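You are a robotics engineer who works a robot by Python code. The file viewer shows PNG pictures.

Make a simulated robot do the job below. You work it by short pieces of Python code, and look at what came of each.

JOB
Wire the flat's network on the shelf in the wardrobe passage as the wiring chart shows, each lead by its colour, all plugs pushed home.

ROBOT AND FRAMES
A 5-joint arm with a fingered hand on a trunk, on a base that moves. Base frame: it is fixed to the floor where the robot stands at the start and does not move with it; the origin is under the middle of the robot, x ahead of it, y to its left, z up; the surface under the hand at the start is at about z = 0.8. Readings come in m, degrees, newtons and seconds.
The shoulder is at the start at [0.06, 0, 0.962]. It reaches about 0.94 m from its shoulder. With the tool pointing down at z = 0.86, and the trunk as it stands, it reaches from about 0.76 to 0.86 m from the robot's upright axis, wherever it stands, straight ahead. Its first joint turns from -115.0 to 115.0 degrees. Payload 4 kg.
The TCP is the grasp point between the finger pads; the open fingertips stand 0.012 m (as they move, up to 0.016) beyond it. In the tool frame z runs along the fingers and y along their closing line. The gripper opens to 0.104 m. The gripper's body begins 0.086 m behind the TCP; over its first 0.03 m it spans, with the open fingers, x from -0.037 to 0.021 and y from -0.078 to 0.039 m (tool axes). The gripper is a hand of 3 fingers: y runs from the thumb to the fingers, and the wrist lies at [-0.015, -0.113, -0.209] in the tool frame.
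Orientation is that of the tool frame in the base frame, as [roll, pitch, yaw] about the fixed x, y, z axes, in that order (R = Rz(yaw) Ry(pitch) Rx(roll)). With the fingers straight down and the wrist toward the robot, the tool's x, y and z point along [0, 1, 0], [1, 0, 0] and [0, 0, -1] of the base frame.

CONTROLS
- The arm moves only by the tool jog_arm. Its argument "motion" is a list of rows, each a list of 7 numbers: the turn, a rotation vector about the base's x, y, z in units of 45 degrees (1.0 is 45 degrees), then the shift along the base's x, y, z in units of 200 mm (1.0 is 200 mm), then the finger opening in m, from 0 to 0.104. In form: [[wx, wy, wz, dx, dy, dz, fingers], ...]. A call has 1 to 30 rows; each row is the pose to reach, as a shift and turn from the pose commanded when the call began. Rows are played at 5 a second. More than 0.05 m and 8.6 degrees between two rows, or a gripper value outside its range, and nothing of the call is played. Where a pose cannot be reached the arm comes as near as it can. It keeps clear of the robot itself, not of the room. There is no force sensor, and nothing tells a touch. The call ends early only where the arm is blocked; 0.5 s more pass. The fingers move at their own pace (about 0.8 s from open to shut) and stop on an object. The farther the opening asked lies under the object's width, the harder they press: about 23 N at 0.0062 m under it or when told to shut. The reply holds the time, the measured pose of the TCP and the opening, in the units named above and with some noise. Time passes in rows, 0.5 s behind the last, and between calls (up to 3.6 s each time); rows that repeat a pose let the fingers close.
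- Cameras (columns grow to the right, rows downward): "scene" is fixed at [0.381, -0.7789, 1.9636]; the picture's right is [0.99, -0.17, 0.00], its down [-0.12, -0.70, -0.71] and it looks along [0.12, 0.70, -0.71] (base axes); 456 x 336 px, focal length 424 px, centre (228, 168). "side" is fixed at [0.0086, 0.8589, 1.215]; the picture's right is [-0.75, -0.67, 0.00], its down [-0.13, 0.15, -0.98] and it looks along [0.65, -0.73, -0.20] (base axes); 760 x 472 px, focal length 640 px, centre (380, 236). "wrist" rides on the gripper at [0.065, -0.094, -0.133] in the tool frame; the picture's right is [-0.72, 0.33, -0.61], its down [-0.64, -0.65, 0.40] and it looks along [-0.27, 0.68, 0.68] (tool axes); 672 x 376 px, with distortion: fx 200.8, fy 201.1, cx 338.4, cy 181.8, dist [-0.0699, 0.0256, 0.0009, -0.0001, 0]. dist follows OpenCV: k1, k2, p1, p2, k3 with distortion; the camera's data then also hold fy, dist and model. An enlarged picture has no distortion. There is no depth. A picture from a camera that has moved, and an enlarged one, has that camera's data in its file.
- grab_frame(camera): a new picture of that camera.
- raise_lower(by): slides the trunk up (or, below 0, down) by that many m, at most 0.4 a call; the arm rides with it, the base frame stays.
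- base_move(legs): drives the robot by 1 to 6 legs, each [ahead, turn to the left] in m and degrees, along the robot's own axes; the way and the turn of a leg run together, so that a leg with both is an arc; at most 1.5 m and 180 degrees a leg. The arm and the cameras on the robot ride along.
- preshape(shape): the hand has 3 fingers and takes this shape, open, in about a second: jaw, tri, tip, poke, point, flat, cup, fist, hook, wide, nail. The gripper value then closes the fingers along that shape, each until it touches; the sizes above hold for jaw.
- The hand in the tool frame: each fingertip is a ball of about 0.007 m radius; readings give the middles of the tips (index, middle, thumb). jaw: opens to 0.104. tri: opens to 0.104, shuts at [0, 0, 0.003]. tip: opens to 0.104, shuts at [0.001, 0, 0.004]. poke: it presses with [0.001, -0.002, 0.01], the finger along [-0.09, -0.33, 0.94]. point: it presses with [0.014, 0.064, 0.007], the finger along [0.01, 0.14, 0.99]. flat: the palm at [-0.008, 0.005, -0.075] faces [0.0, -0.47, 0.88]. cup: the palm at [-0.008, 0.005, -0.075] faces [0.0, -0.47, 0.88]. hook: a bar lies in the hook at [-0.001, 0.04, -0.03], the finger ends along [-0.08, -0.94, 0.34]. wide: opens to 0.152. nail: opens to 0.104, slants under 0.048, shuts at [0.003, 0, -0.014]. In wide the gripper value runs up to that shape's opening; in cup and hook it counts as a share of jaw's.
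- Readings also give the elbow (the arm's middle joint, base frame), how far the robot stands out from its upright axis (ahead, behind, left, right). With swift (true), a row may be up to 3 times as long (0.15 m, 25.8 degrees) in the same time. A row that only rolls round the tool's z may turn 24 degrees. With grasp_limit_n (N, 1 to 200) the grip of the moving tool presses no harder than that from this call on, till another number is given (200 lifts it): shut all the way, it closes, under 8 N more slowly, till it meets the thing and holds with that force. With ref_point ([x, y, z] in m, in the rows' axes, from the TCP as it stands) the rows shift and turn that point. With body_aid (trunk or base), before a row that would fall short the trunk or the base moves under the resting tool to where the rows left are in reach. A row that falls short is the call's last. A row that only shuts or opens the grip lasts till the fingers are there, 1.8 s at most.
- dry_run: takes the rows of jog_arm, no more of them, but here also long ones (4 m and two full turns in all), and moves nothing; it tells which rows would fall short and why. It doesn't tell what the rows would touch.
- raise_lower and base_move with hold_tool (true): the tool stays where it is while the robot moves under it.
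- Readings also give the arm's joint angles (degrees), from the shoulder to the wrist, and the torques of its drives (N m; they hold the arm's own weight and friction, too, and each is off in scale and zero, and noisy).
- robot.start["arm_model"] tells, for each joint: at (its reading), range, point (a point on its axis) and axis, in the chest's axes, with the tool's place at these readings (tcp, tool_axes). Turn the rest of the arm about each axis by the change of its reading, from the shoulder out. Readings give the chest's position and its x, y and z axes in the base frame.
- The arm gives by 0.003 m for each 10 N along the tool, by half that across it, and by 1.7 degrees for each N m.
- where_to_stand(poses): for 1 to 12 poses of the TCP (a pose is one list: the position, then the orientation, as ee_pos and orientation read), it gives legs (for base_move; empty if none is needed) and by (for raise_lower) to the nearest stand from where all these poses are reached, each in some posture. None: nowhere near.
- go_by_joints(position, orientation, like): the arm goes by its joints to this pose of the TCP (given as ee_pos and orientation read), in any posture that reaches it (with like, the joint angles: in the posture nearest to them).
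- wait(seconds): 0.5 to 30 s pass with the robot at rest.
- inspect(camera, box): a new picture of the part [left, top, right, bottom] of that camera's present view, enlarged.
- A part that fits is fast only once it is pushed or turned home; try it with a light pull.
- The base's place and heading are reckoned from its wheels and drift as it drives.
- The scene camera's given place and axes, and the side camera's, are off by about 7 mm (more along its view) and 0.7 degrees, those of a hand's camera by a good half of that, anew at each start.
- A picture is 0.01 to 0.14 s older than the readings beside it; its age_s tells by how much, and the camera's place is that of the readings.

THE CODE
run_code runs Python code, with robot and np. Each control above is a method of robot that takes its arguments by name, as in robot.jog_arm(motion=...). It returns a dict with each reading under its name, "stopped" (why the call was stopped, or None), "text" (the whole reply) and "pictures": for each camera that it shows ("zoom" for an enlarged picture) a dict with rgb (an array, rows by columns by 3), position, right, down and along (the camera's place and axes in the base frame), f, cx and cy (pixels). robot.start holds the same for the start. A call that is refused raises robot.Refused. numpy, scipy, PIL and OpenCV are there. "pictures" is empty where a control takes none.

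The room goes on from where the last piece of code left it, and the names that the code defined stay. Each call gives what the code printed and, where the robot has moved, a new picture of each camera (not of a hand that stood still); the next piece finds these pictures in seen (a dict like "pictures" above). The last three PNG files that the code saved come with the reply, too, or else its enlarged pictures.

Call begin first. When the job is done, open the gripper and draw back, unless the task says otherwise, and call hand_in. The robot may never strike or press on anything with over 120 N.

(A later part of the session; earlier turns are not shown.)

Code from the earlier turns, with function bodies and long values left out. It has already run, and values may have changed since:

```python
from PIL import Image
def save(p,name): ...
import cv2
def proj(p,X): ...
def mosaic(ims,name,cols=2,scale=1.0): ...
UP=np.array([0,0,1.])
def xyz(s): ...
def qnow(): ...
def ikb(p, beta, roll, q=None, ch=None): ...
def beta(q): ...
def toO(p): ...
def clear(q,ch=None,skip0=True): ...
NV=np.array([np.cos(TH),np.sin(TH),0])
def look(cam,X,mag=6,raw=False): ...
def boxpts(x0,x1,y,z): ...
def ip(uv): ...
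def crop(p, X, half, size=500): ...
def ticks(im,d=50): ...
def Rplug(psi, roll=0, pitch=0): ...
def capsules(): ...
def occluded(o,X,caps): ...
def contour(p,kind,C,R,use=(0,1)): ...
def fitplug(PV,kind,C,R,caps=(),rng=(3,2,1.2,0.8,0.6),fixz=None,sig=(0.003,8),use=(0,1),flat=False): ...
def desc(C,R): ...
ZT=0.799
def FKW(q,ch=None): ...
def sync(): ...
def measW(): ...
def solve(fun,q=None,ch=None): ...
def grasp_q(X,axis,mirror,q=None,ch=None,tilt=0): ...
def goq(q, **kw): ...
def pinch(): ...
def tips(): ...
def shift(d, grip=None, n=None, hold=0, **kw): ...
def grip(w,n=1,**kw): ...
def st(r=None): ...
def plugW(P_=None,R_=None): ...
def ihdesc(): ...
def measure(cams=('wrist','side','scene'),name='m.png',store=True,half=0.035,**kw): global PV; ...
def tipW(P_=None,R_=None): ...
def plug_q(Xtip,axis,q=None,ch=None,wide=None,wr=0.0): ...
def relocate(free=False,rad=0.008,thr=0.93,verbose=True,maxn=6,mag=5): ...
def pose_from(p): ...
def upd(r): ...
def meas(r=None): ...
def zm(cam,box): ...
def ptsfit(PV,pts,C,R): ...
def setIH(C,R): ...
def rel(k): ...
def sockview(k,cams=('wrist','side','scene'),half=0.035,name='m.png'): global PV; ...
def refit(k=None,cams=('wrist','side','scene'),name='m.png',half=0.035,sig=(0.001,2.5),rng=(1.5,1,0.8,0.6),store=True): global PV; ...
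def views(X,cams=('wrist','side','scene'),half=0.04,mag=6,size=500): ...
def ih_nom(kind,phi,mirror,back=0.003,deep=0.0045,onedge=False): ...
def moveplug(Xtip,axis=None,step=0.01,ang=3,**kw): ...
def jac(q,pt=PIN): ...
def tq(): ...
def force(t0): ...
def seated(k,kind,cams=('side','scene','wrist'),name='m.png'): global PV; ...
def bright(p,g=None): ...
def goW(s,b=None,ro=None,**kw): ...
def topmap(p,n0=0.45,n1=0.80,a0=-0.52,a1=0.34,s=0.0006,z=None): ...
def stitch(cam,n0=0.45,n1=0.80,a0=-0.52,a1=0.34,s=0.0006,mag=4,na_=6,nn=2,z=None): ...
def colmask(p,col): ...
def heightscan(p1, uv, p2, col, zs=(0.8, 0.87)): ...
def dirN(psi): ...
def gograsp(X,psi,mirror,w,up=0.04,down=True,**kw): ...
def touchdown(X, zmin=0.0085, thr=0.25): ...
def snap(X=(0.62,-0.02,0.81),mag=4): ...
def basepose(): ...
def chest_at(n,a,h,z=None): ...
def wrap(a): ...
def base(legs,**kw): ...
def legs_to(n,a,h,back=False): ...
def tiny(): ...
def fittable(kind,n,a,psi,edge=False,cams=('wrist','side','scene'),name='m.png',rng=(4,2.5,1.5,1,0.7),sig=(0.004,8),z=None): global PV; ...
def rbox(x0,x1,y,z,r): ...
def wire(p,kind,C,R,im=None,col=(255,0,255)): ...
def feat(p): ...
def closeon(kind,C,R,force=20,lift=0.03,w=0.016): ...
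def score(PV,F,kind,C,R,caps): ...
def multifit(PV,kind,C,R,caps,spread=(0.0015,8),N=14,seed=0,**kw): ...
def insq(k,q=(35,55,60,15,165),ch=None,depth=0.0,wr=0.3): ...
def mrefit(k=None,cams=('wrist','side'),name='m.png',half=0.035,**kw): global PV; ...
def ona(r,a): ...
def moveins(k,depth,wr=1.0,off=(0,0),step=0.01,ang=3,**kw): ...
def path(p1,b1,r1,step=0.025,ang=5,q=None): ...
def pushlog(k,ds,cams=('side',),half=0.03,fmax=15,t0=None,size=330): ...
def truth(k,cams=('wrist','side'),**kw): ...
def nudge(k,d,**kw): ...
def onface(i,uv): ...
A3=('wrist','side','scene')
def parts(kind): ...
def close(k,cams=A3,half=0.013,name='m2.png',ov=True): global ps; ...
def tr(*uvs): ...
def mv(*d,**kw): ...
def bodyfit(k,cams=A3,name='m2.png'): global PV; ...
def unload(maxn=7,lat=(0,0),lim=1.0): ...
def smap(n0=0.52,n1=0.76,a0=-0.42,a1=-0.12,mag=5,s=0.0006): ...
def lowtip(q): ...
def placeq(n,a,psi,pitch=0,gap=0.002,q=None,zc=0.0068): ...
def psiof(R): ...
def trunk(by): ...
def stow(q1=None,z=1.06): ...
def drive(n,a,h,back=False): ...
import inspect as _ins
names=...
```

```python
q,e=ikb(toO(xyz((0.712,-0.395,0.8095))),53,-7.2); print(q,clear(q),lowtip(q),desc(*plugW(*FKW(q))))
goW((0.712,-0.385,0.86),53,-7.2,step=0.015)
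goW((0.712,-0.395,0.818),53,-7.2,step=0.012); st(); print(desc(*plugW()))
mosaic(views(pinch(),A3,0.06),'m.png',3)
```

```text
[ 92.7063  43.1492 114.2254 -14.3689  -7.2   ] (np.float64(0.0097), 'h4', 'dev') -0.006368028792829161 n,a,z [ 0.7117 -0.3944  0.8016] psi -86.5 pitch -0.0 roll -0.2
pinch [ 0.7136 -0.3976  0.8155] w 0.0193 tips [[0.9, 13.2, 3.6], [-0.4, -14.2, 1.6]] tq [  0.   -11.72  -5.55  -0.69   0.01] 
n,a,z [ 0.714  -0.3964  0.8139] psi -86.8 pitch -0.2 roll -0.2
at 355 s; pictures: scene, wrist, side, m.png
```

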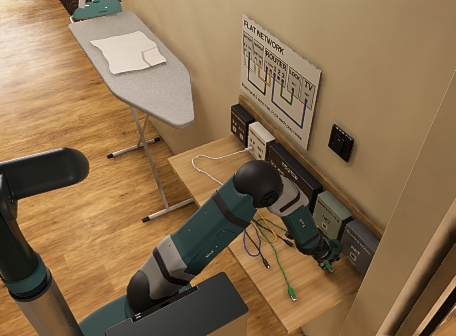

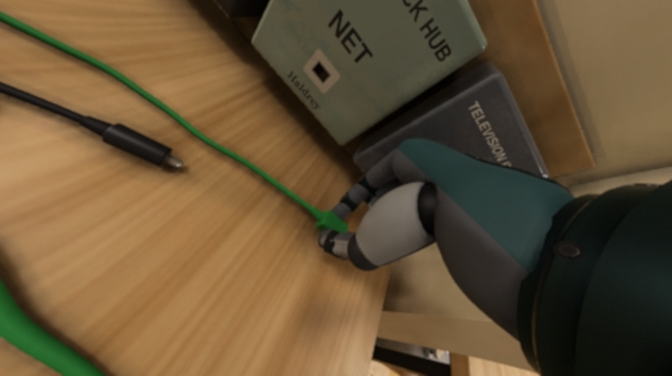

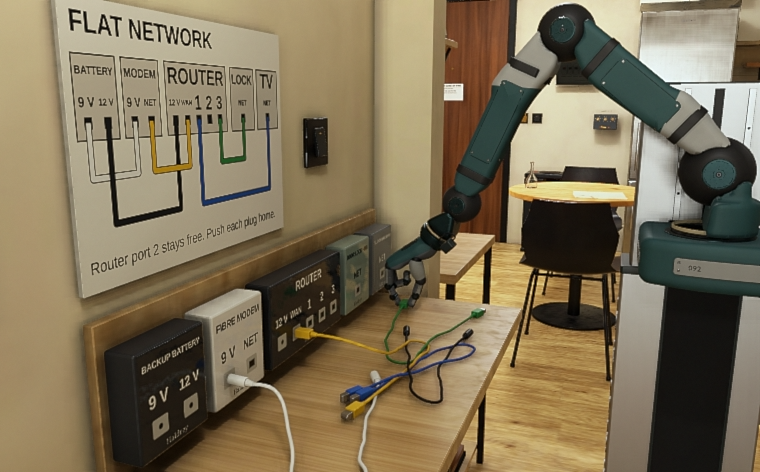

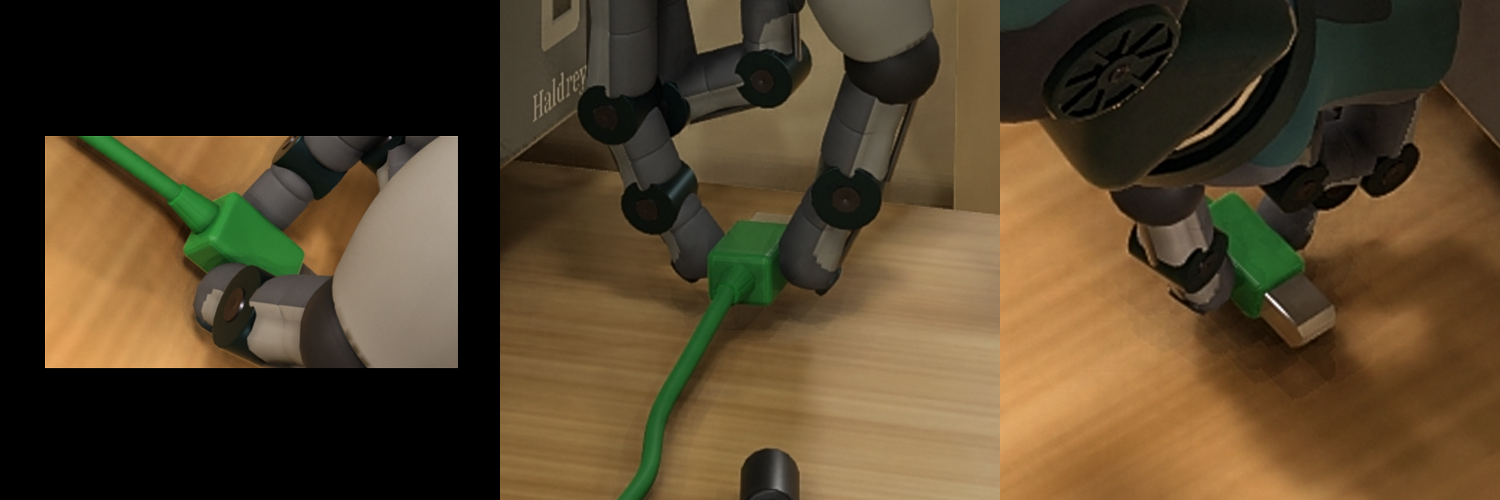

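```python
shift(-UP*0.007,n=3); st()
grip(0.034,3); shift(UP*0.05-NV*0.01,n=4)
goW((0.66,-0.33,0.95),75,-40)
relocate(thr=0.86)
im=stitch('wrist'); Image.fromarray(im).save('map.png')
```

```text
pinch [ 0.7118 -0.3967  0.8081] w 0.0193 tips [[0.9, 13.2, 3.6], [-0.4, -14.2, 1.6]] tq [ -0.41 -11.86  -5.19  -0.92   0.01] 
reloc ['R3', 'R2', 'R1'] d(n,a,z) mm [0.6 0.7 0.1] rot [ 0.02 -0.   -0.  ] res mm 0.04
at 361 s; pictures: scene, wrist, side, map.png
```

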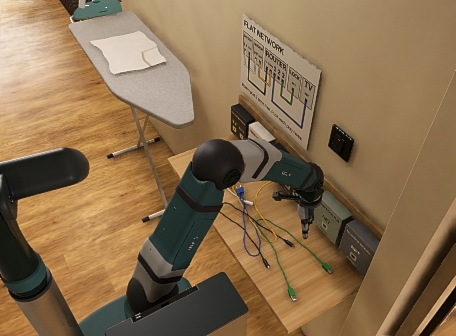

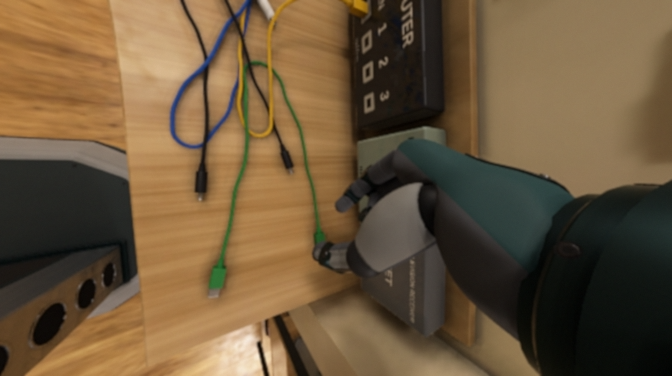

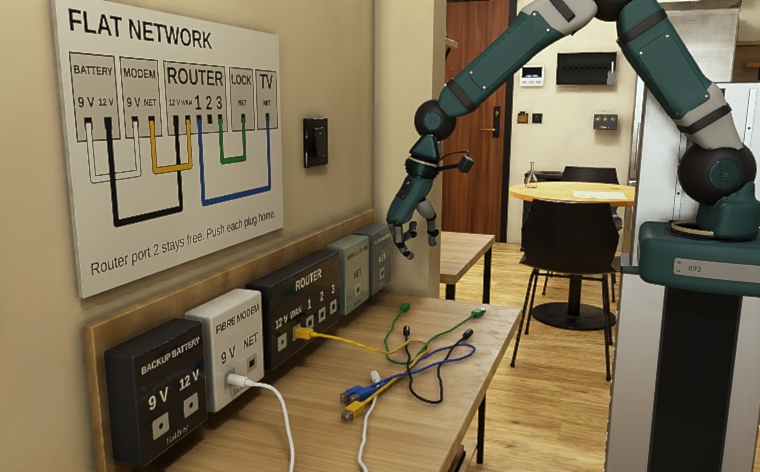

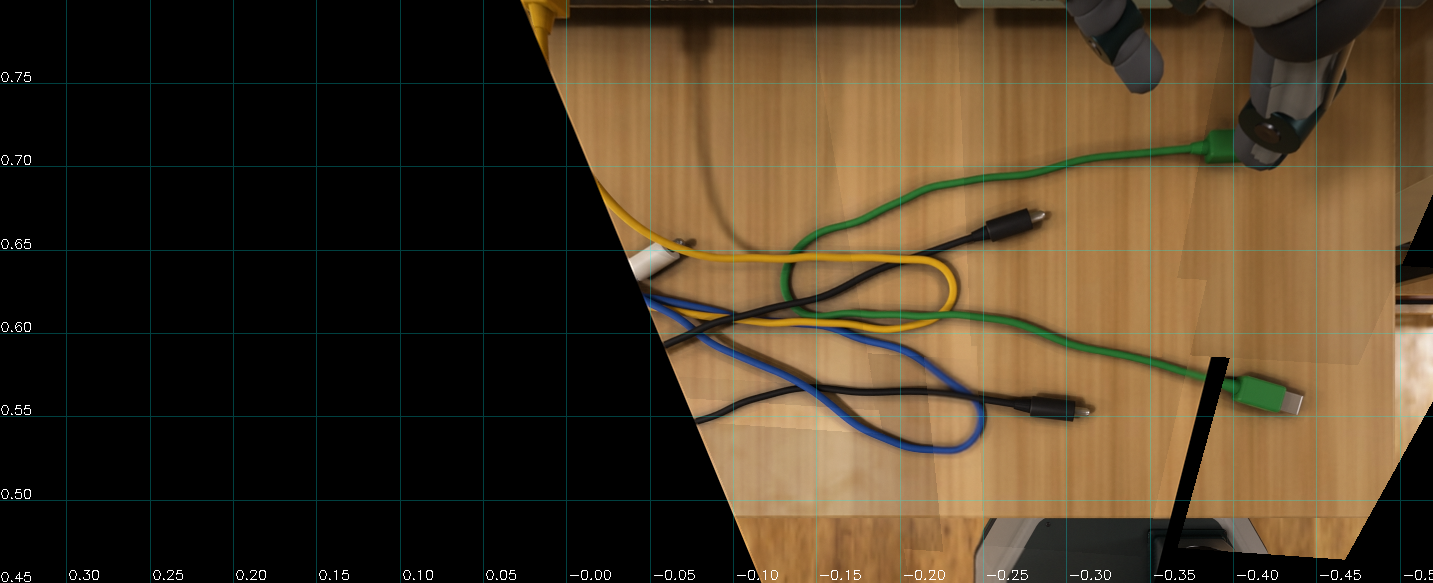

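```python
X=xyz((0.625,-0.17,0.81))
ims=views(X,A3,0.11,mag=4,size=700); mosaic(ims[:2],'m.png',2)
p=look('side',X,5); save(p,'m2.png')
```

```text
at 361 s; pictures: m.png, m2.png
```

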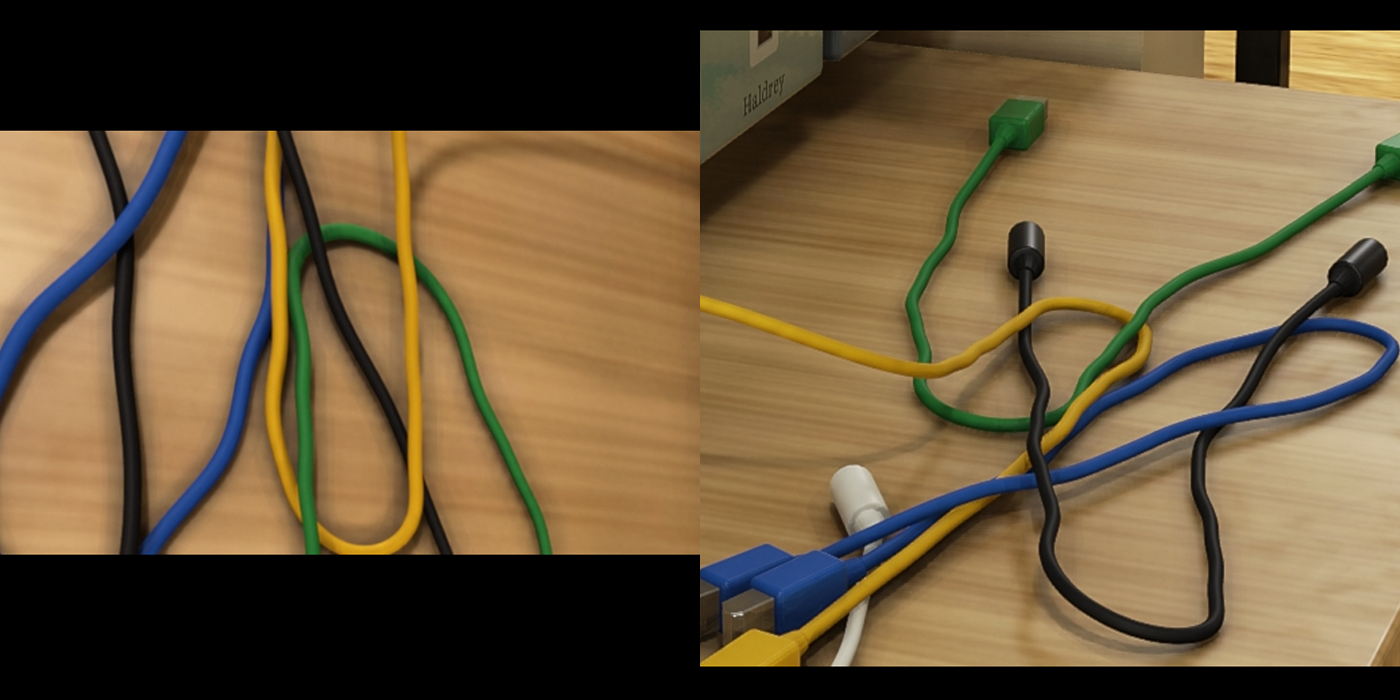

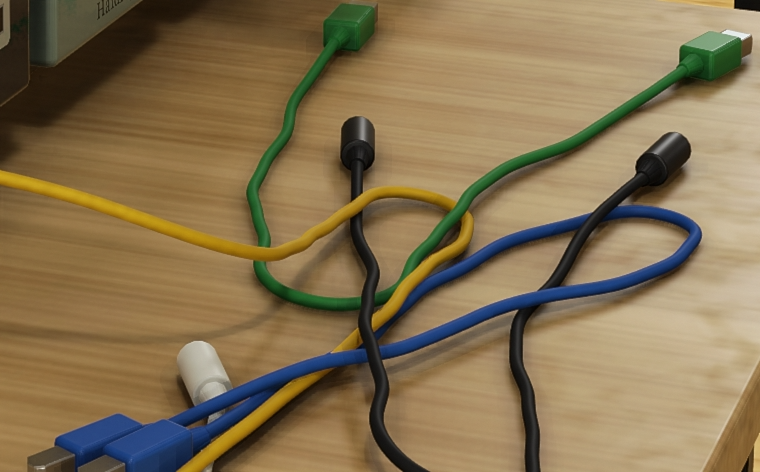

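```python
goW((0.64,-0.06,0.97),75,-40)
relocate(thr=0.86)
im=stitch('wrist'); Image.fromarray(im).save('map.png')
```

```text
reloc ['R2', 'R3', 'B12', 'B9'] d(n,a,z) mm [-1.1 -0.1  1. ] rot [0.07 0.02 0.02] res mm 0.06
at 364 s; pictures: scene, wrist, side, map.png
```

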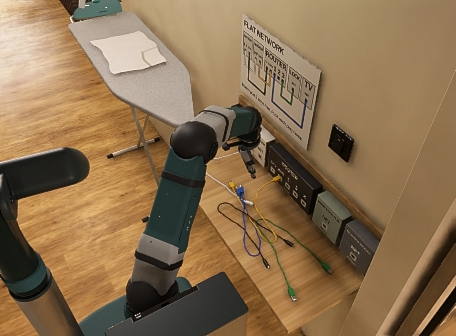

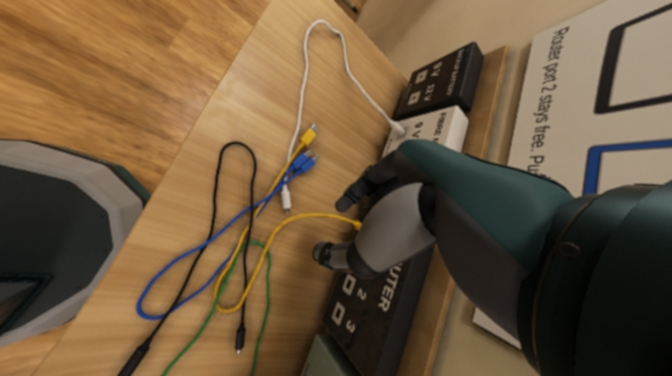

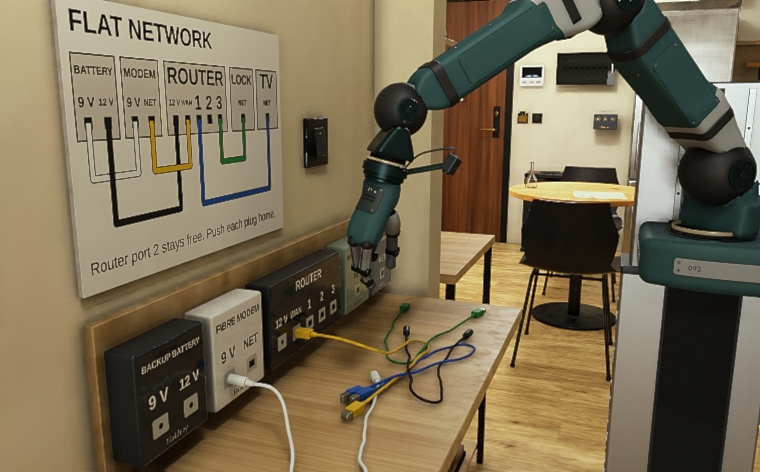

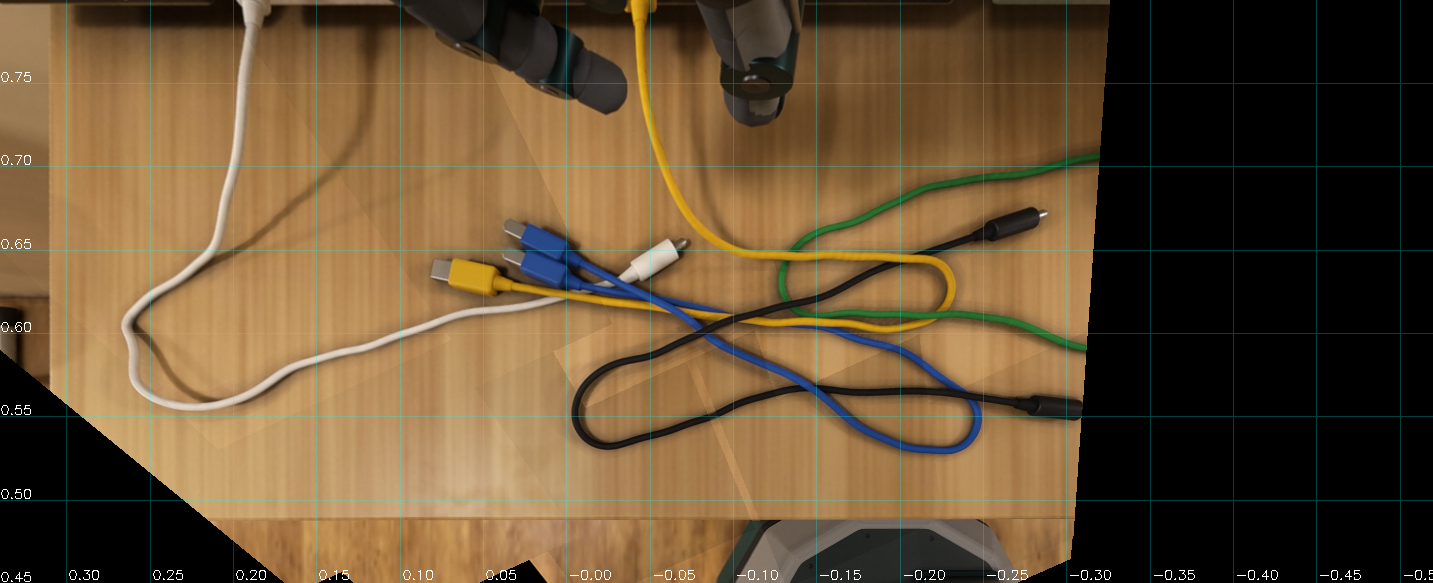

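```python
X=xyz((0.592,-0.06,0.808))
p1=look('wrist',X,6); p2=look('side',X,6)
m=colmask(p1,'black')
for a in (-0.13,-0.11,-0.09,-0.075,-0.06,-0.045,-0.03):
    ns=np.arange(0.572,0.63,0.0003); uv=[proj(p1,xyz((n,a,ZT+0.005))) for n in ns]
    on=[(n,u) for n,u in zip(ns,uv) if 0<=u[1]<m.shape[0] and 0<=u[0]<m.shape[1] and m[int(u[1]),int(u[0])]]
    if on:
        n,u=on[len(on)//2]; print(a,round(n,4),len(on),heightscan(p1,u,p2,'black',(0.799,0.84)))
mosaic([p1['rgb'],p2['rgb']],'m.png',2)
for psi,mir in((-65,True),(115,False)):
    q,phi,e=grasp_q(X,dirN(psi),mir); print(q.round(1),phi,e,beta(q),clear(q))
```

```text
-0.09 0.605 14 [(array([ 0.6059, -0.0904,  0.7995]), 3), (array([ 0.6046, -0.0898,  0.8057]), 4), (array([ 0.6037, -0.0894,  0.8105]), 11), (array([ 0.6022, -0.0887,  0.8177]), 3), (array([ 0.6017, -0.0884,  0.82  ]), 1), (array([ 0.6014, -0.0883,  0.8215]), 1), (array([ 0.6   , -0.0876,  0.8281]), 21)]
-0.075 0.5981 14 [(array([ 0.5969, -0.0747,  0.8105]), 15), (array([ 0.5956, -0.0743,  0.8172]), 2), (array([ 0.5935, -0.0737,  0.8287]), 8)]
-0.06 0.5915 17 [(array([ 0.5903, -0.06  ,  0.8115]), 13), (array([ 0.5893, -0.06  ,  0.8175]), 3), (array([ 0.588 , -0.0599,  0.8255]), 9), (array([ 0.5861, -0.0599,  0.8372]), 2)]
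-0.045 0.5864 18 [(array([ 0.5855, -0.0453,  0.81  ]), 33), (array([ 0.5839, -0.0458,  0.821 ]), 1), (array([ 0.5836, -0.0459,  0.8232]), 2), (array([ 0.582 , -0.0463,  0.8337]), 6)]
-0.03 0.5828 17 [(array([ 0.581 , -0.0312,  0.817 ]), 33), (array([ 0.5796, -0.0322,  0.8272]), 2), (array([ 0.5793, -0.0324,  0.8297]), 2), (array([ 0.5781, -0.0332,  0.8387]), 4)]
[ 55.5  41.7 118.1 -17.3  12.1] -7.432556874351154 2.2467773452495682e-13 52.48658751324031 (np.float64(0.038), 'h1', 'shelf')
[ 55.5  41.7 118.1 -17.3  12.1] 7.432556874351177 1.711217481065579e-13 52.486587513240295 (np.float64(0.038), 'h1', 'shelf')
at 364 s; pictures: m.png
```

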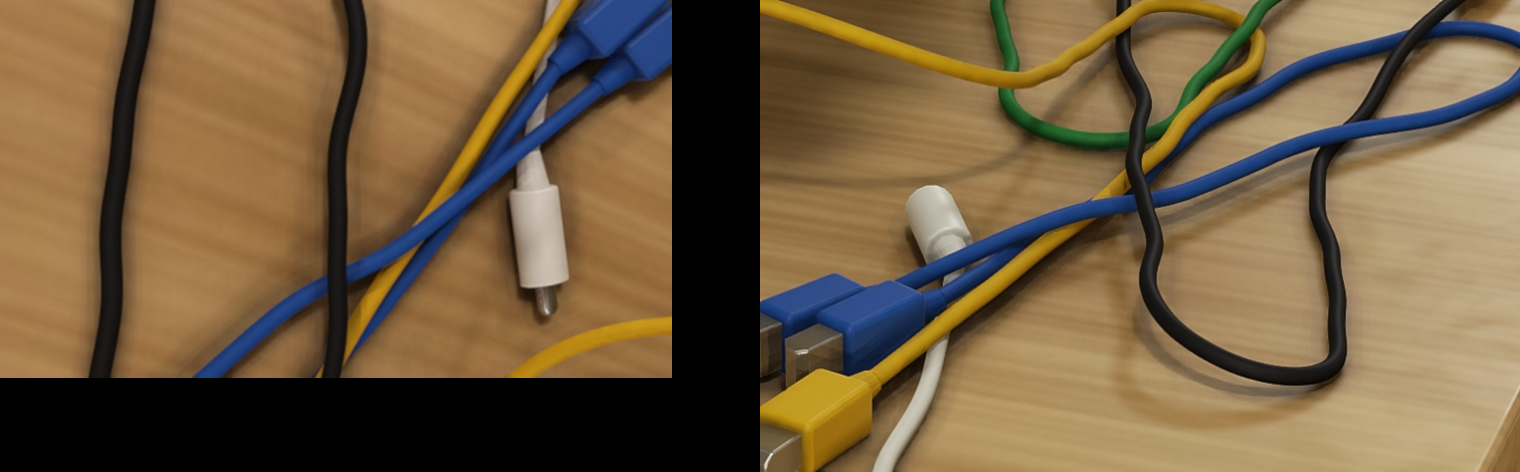

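```python
X=xyz((0.5875,-0.051,0.8098))
gograsp(X,-68,True,0.017,up=0.05)
st()
mosaic(views(X,A3,0.05),'m.png',3)
```

```text
q [ 54.7  41.6 118.5 -18.3  16.9] phi -10.4 err 0.00 (np.float64(0.0395), 'h1', 'shelf')
pinch [ 0.5881 -0.0474  0.82  ] w 0.0147 tips [[0.5, 15.0, 3.8], [0.2, -15.8, 2.7]] tq [ -0.02 -11.95  -4.7   -0.89   0.04]
at 368 s; pictures: scene, wrist, side, m.png
```

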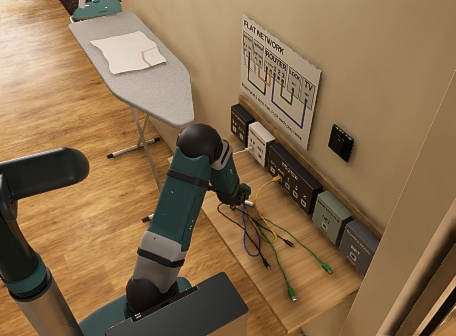

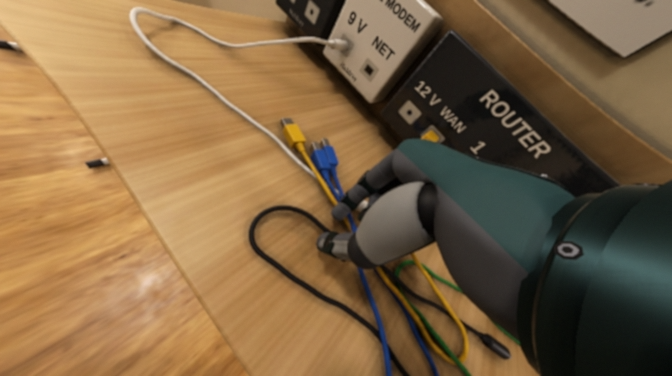

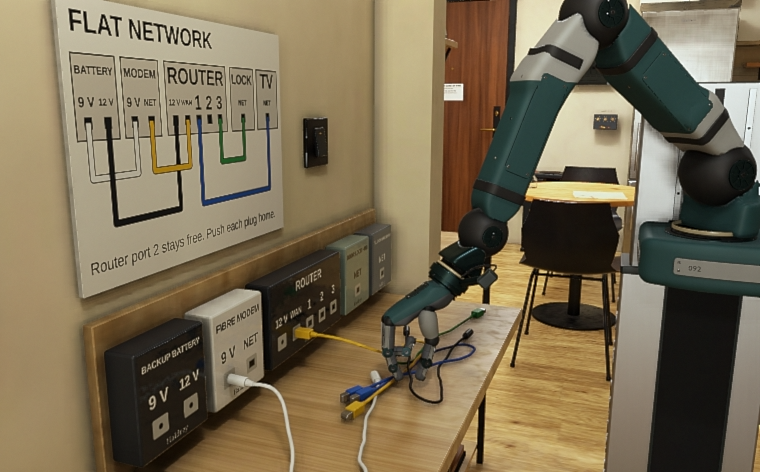

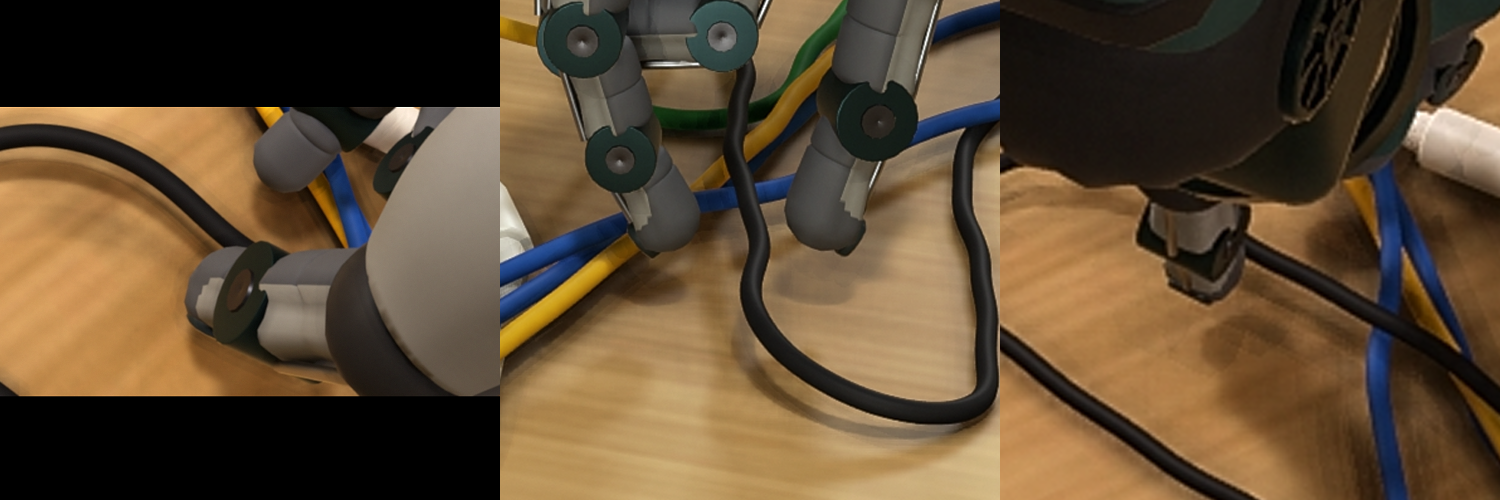

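```python
shift(xyz((0.5865,-0.049,0.8093))-pinch(),n=4); st()
grip(0.0,2,grasp_limit_n=8); st()
shift(UP*0.03,n=4); st()
mosaic(views(pinch(),A3,0.06),'m.png',3)
```

```text
pinch [ 0.5856 -0.0505  0.8098] w 0.0147 tips [[0.5, 15.0, 3.8], [0.2, -15.8, 2.7]] tq [ -0.94 -11.52  -5.11  -0.87   0.  ] 
pinch [ 0.5855 -0.0504  0.8097] w 0.0095 tips [[1.6, 7.1, 3.2], [1.3, -9.8, 2.4]] tq [ -0.24 -11.71  -4.87  -0.79   0.02] 
pinch [ 0.587  -0.0519  0.8407] w 0.0082 tips [[2.0, 7.5, 2.9], [0.7, -7.8, 2.4]] tq [  0.01 -11.05  -4.93  -0.88  -0.02]
at 373 s; pictures: scene, wrist, side, m.png
```

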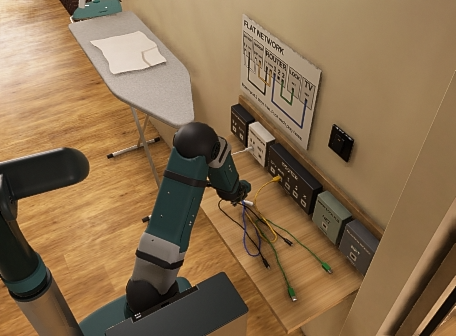

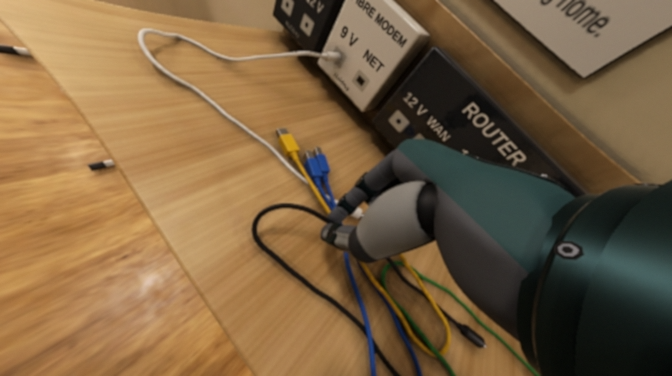

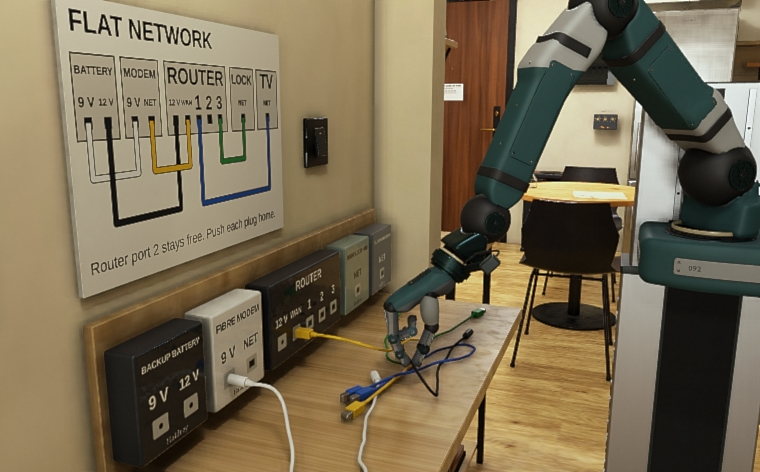

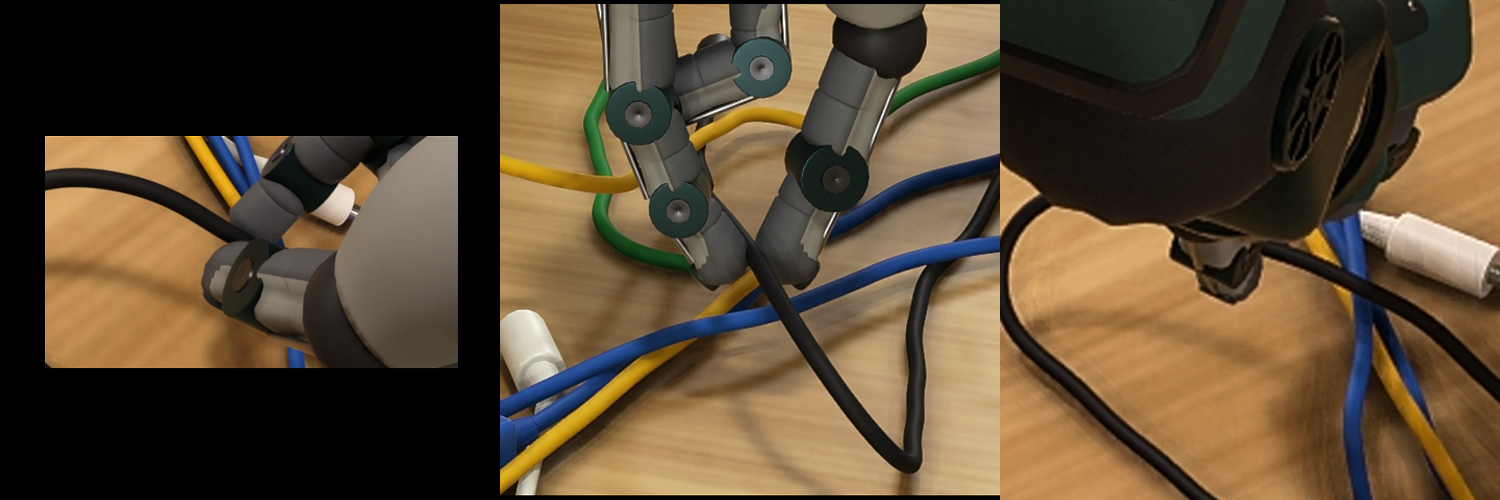

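```python
def snap2(X=(0.61,-0.15,0.85),mag=3.2):
    a=look('side',xyz(X),mag); b=look('scene',xyz(X),4)
    mosaic([a['rgb'],cv2.resize(np.asarray(b['rgb']),(641,472))],'m.png',2)
shift(xyz((0.60,-0.10,0.93))-pinch(),n=10); st()
snap2()
```

```text
pinch [ 0.6015 -0.1008  0.9304] w 0.0081 tips [[2.0, 7.5, 2.9], [0.7, -7.8, 2.4]] tq [ 0.33 -9.7  -6.19 -0.72 -0.05]
at 375 s; pictures: scene, wrist, side, m.png
```

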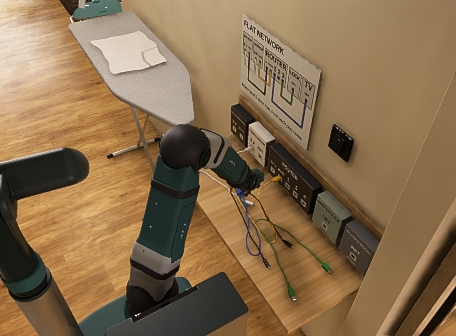

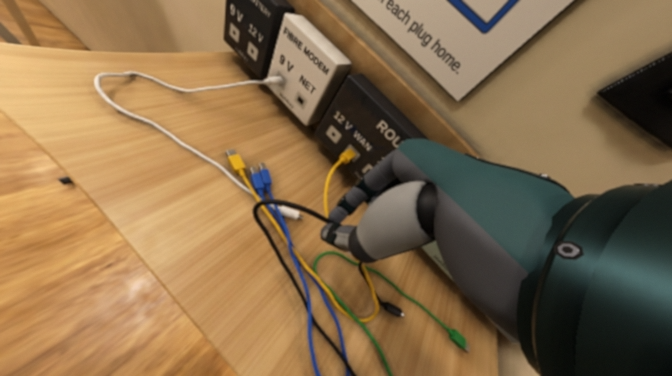

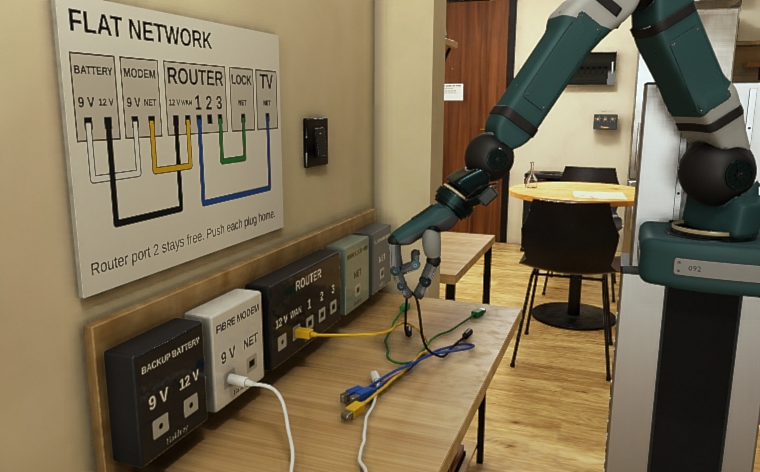

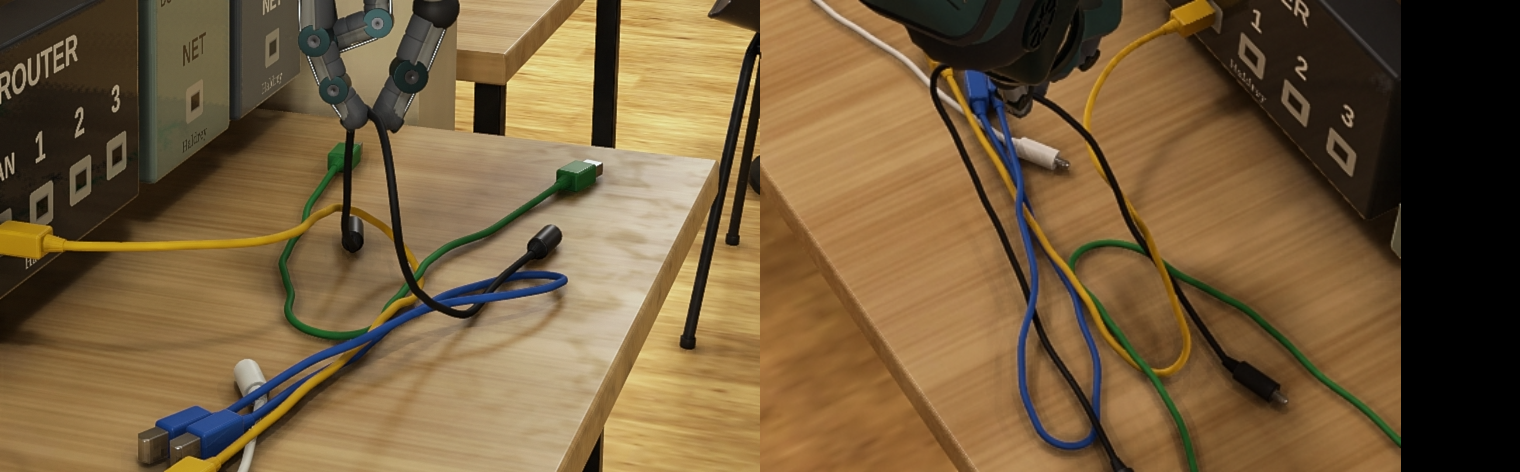

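```python
shift(xyz((0.59,-0.115,0.985))-pinch(),n=8); st()
snap2((0.61,-0.15,0.87))
```

```text
pinch [ 0.5894 -0.1134  0.9825] w 0.0081 tips [[2.0, 7.5, 2.9], [0.7, -7.8, 2.4]] tq [-0.43 -8.84 -7.09 -0.78 -0.02]
at 378 s; pictures: scene, wrist, side, m.png
```

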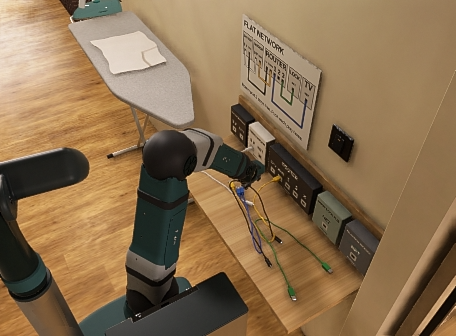

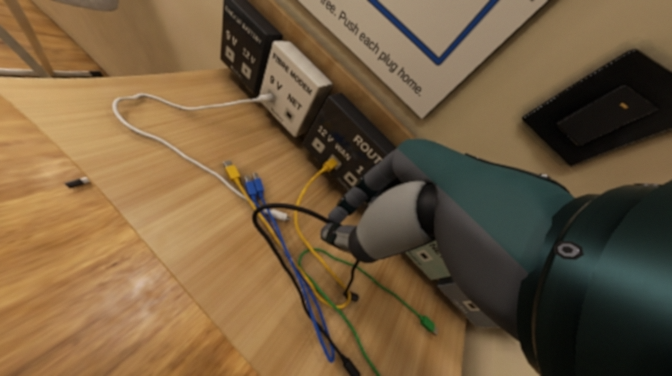

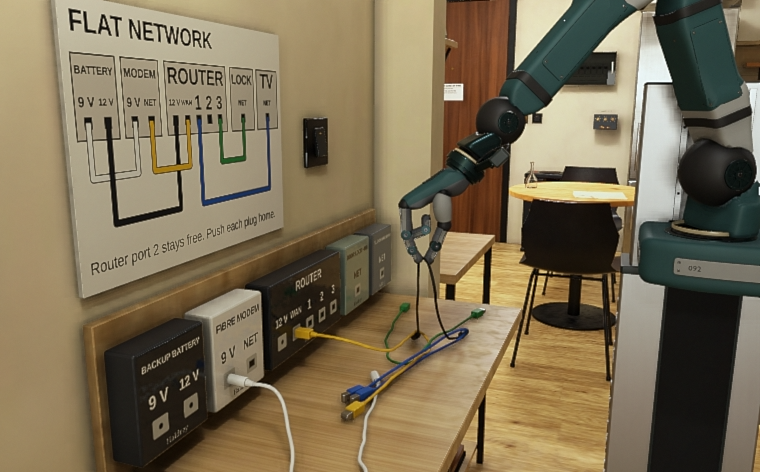

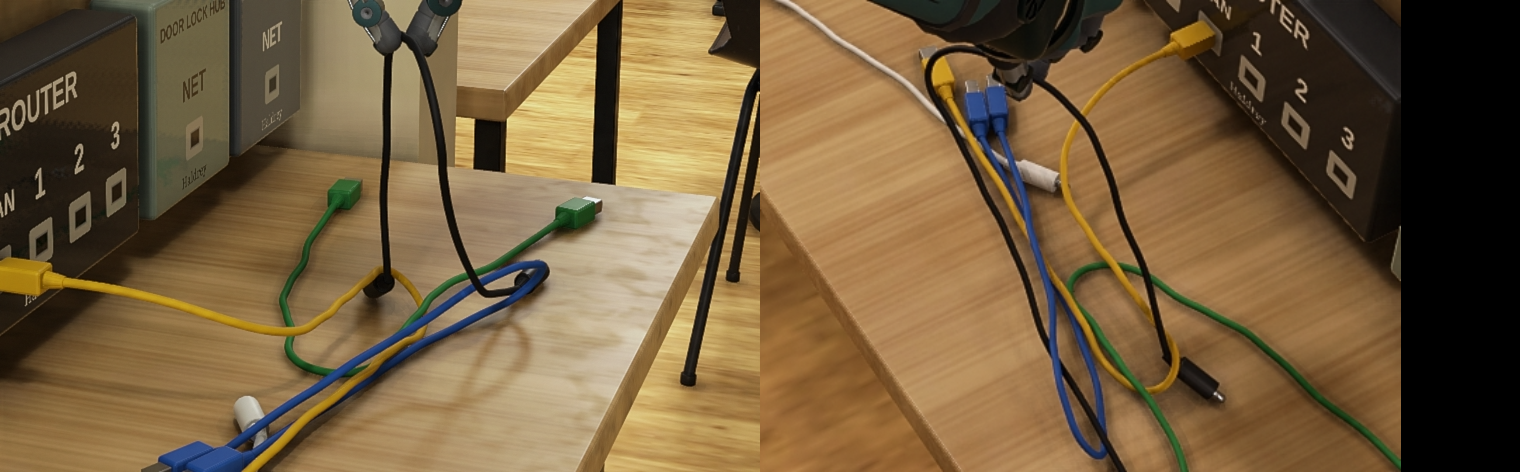

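```python
shift(xyz((0.598,-0.16,1.025))-pinch(),n=10); st()
snap2((0.61,-0.2,0.87))
```

```text
pinch [ 0.5973 -0.1592  1.0263] w 0.0081 tips [[2.0, 7.5, 2.9], [0.7, -7.8, 2.4]] tq [ 0.21 -7.51 -7.73 -0.82 -0.03]
at 380 s; pictures: scene, wrist, side, m.png
```

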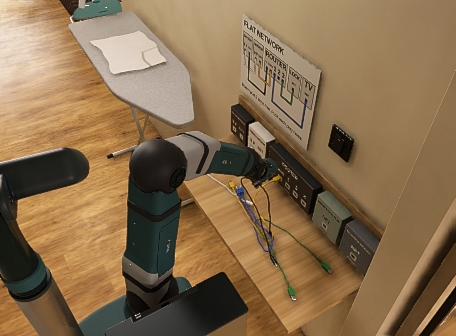

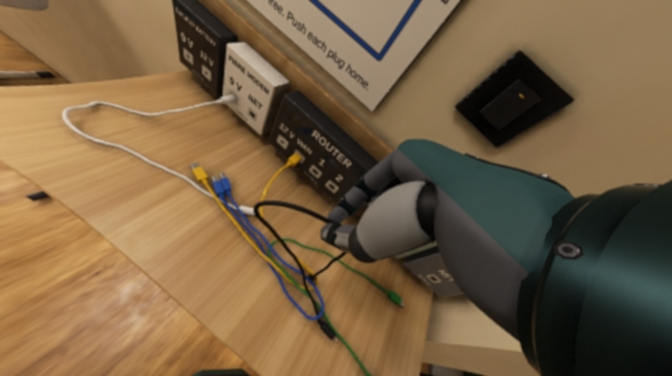

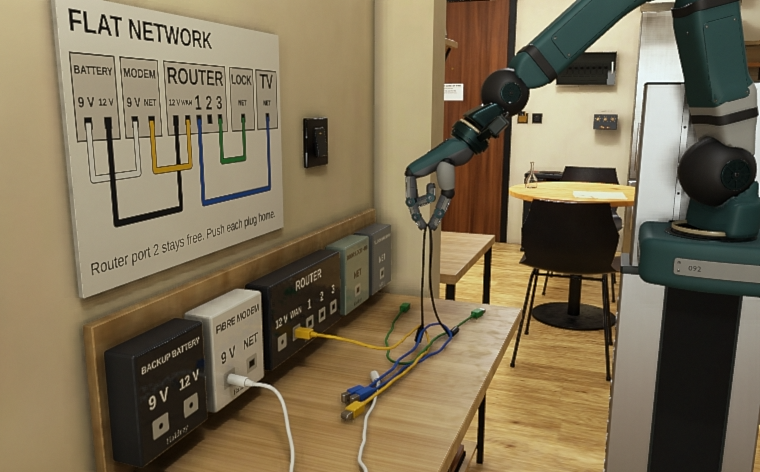

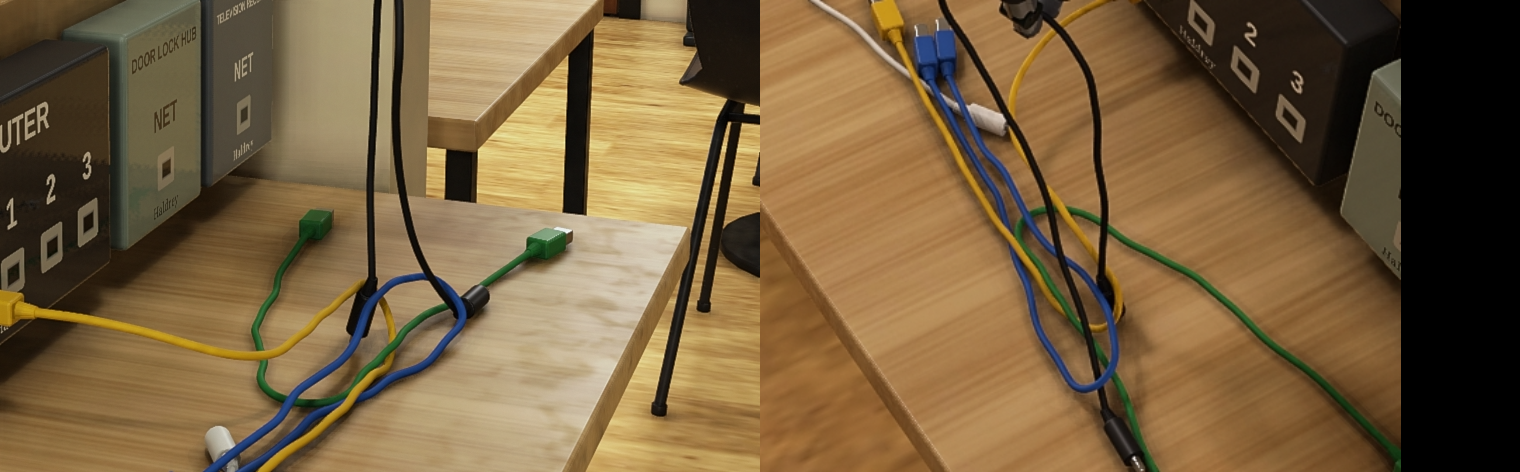

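```python
X=xyz((0.61,-0.22,0.83))
mosaic(views(X,A3,0.075,mag=5,size=620),'m.png',3)
```

```text
at 380 s; pictures: m.png
```

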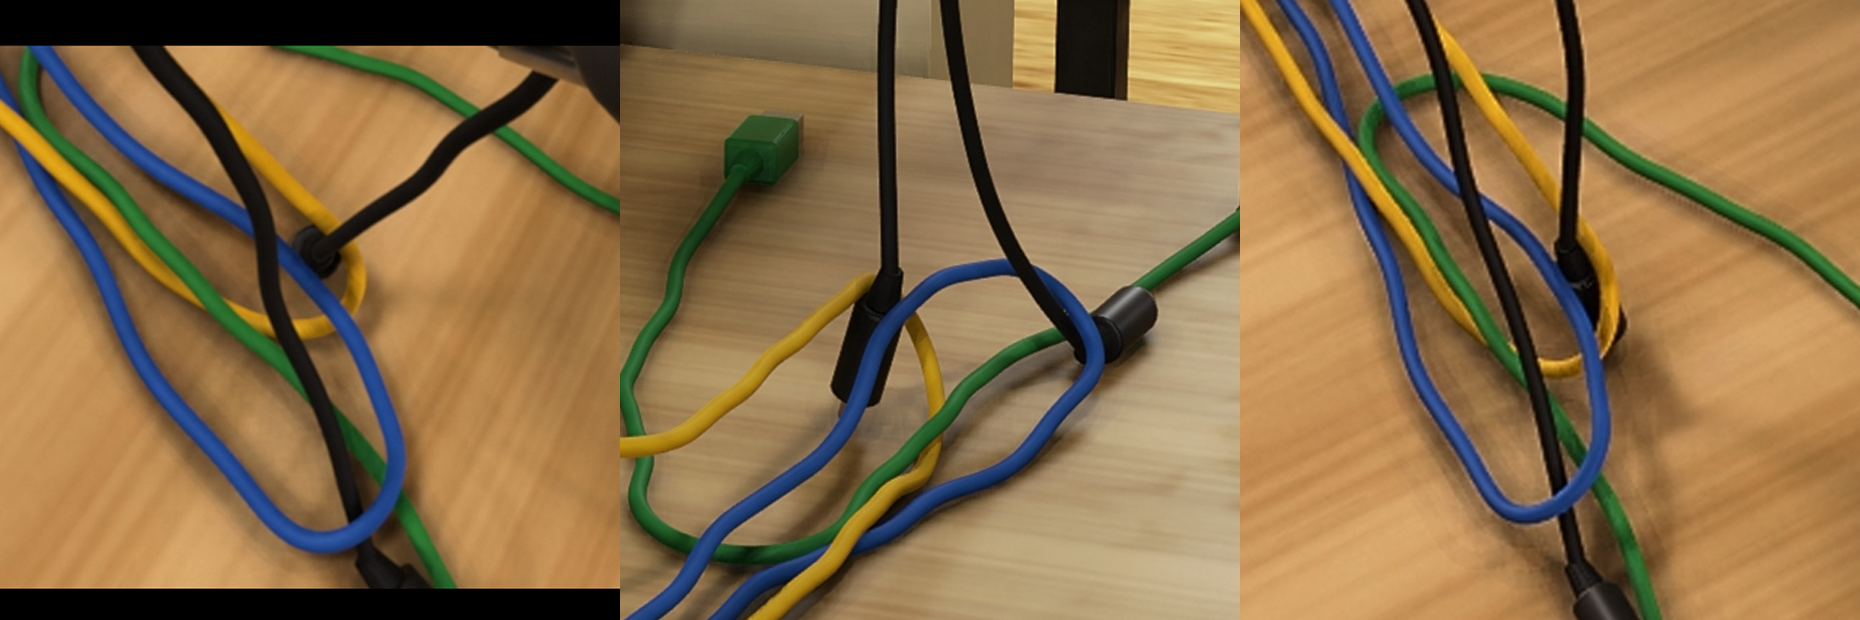

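```python
shift(xyz((0.598,-0.16,1.07))-pinch(),n=8); st()
X=xyz((0.61,-0.22,0.86))
mosaic(views(X,A3,0.11,mag=3.5,size=620),'m.png',3)
```

```text
pinch [ 0.5979 -0.1603  1.0696] w 0.0081 tips [[2.0, 7.5, 2.9], [0.7, -7.8, 2.4]] tq [-0.19 -6.75 -9.02 -0.78 -0.02]
at 383 s; pictures: scene, wrist, side, m.png
```

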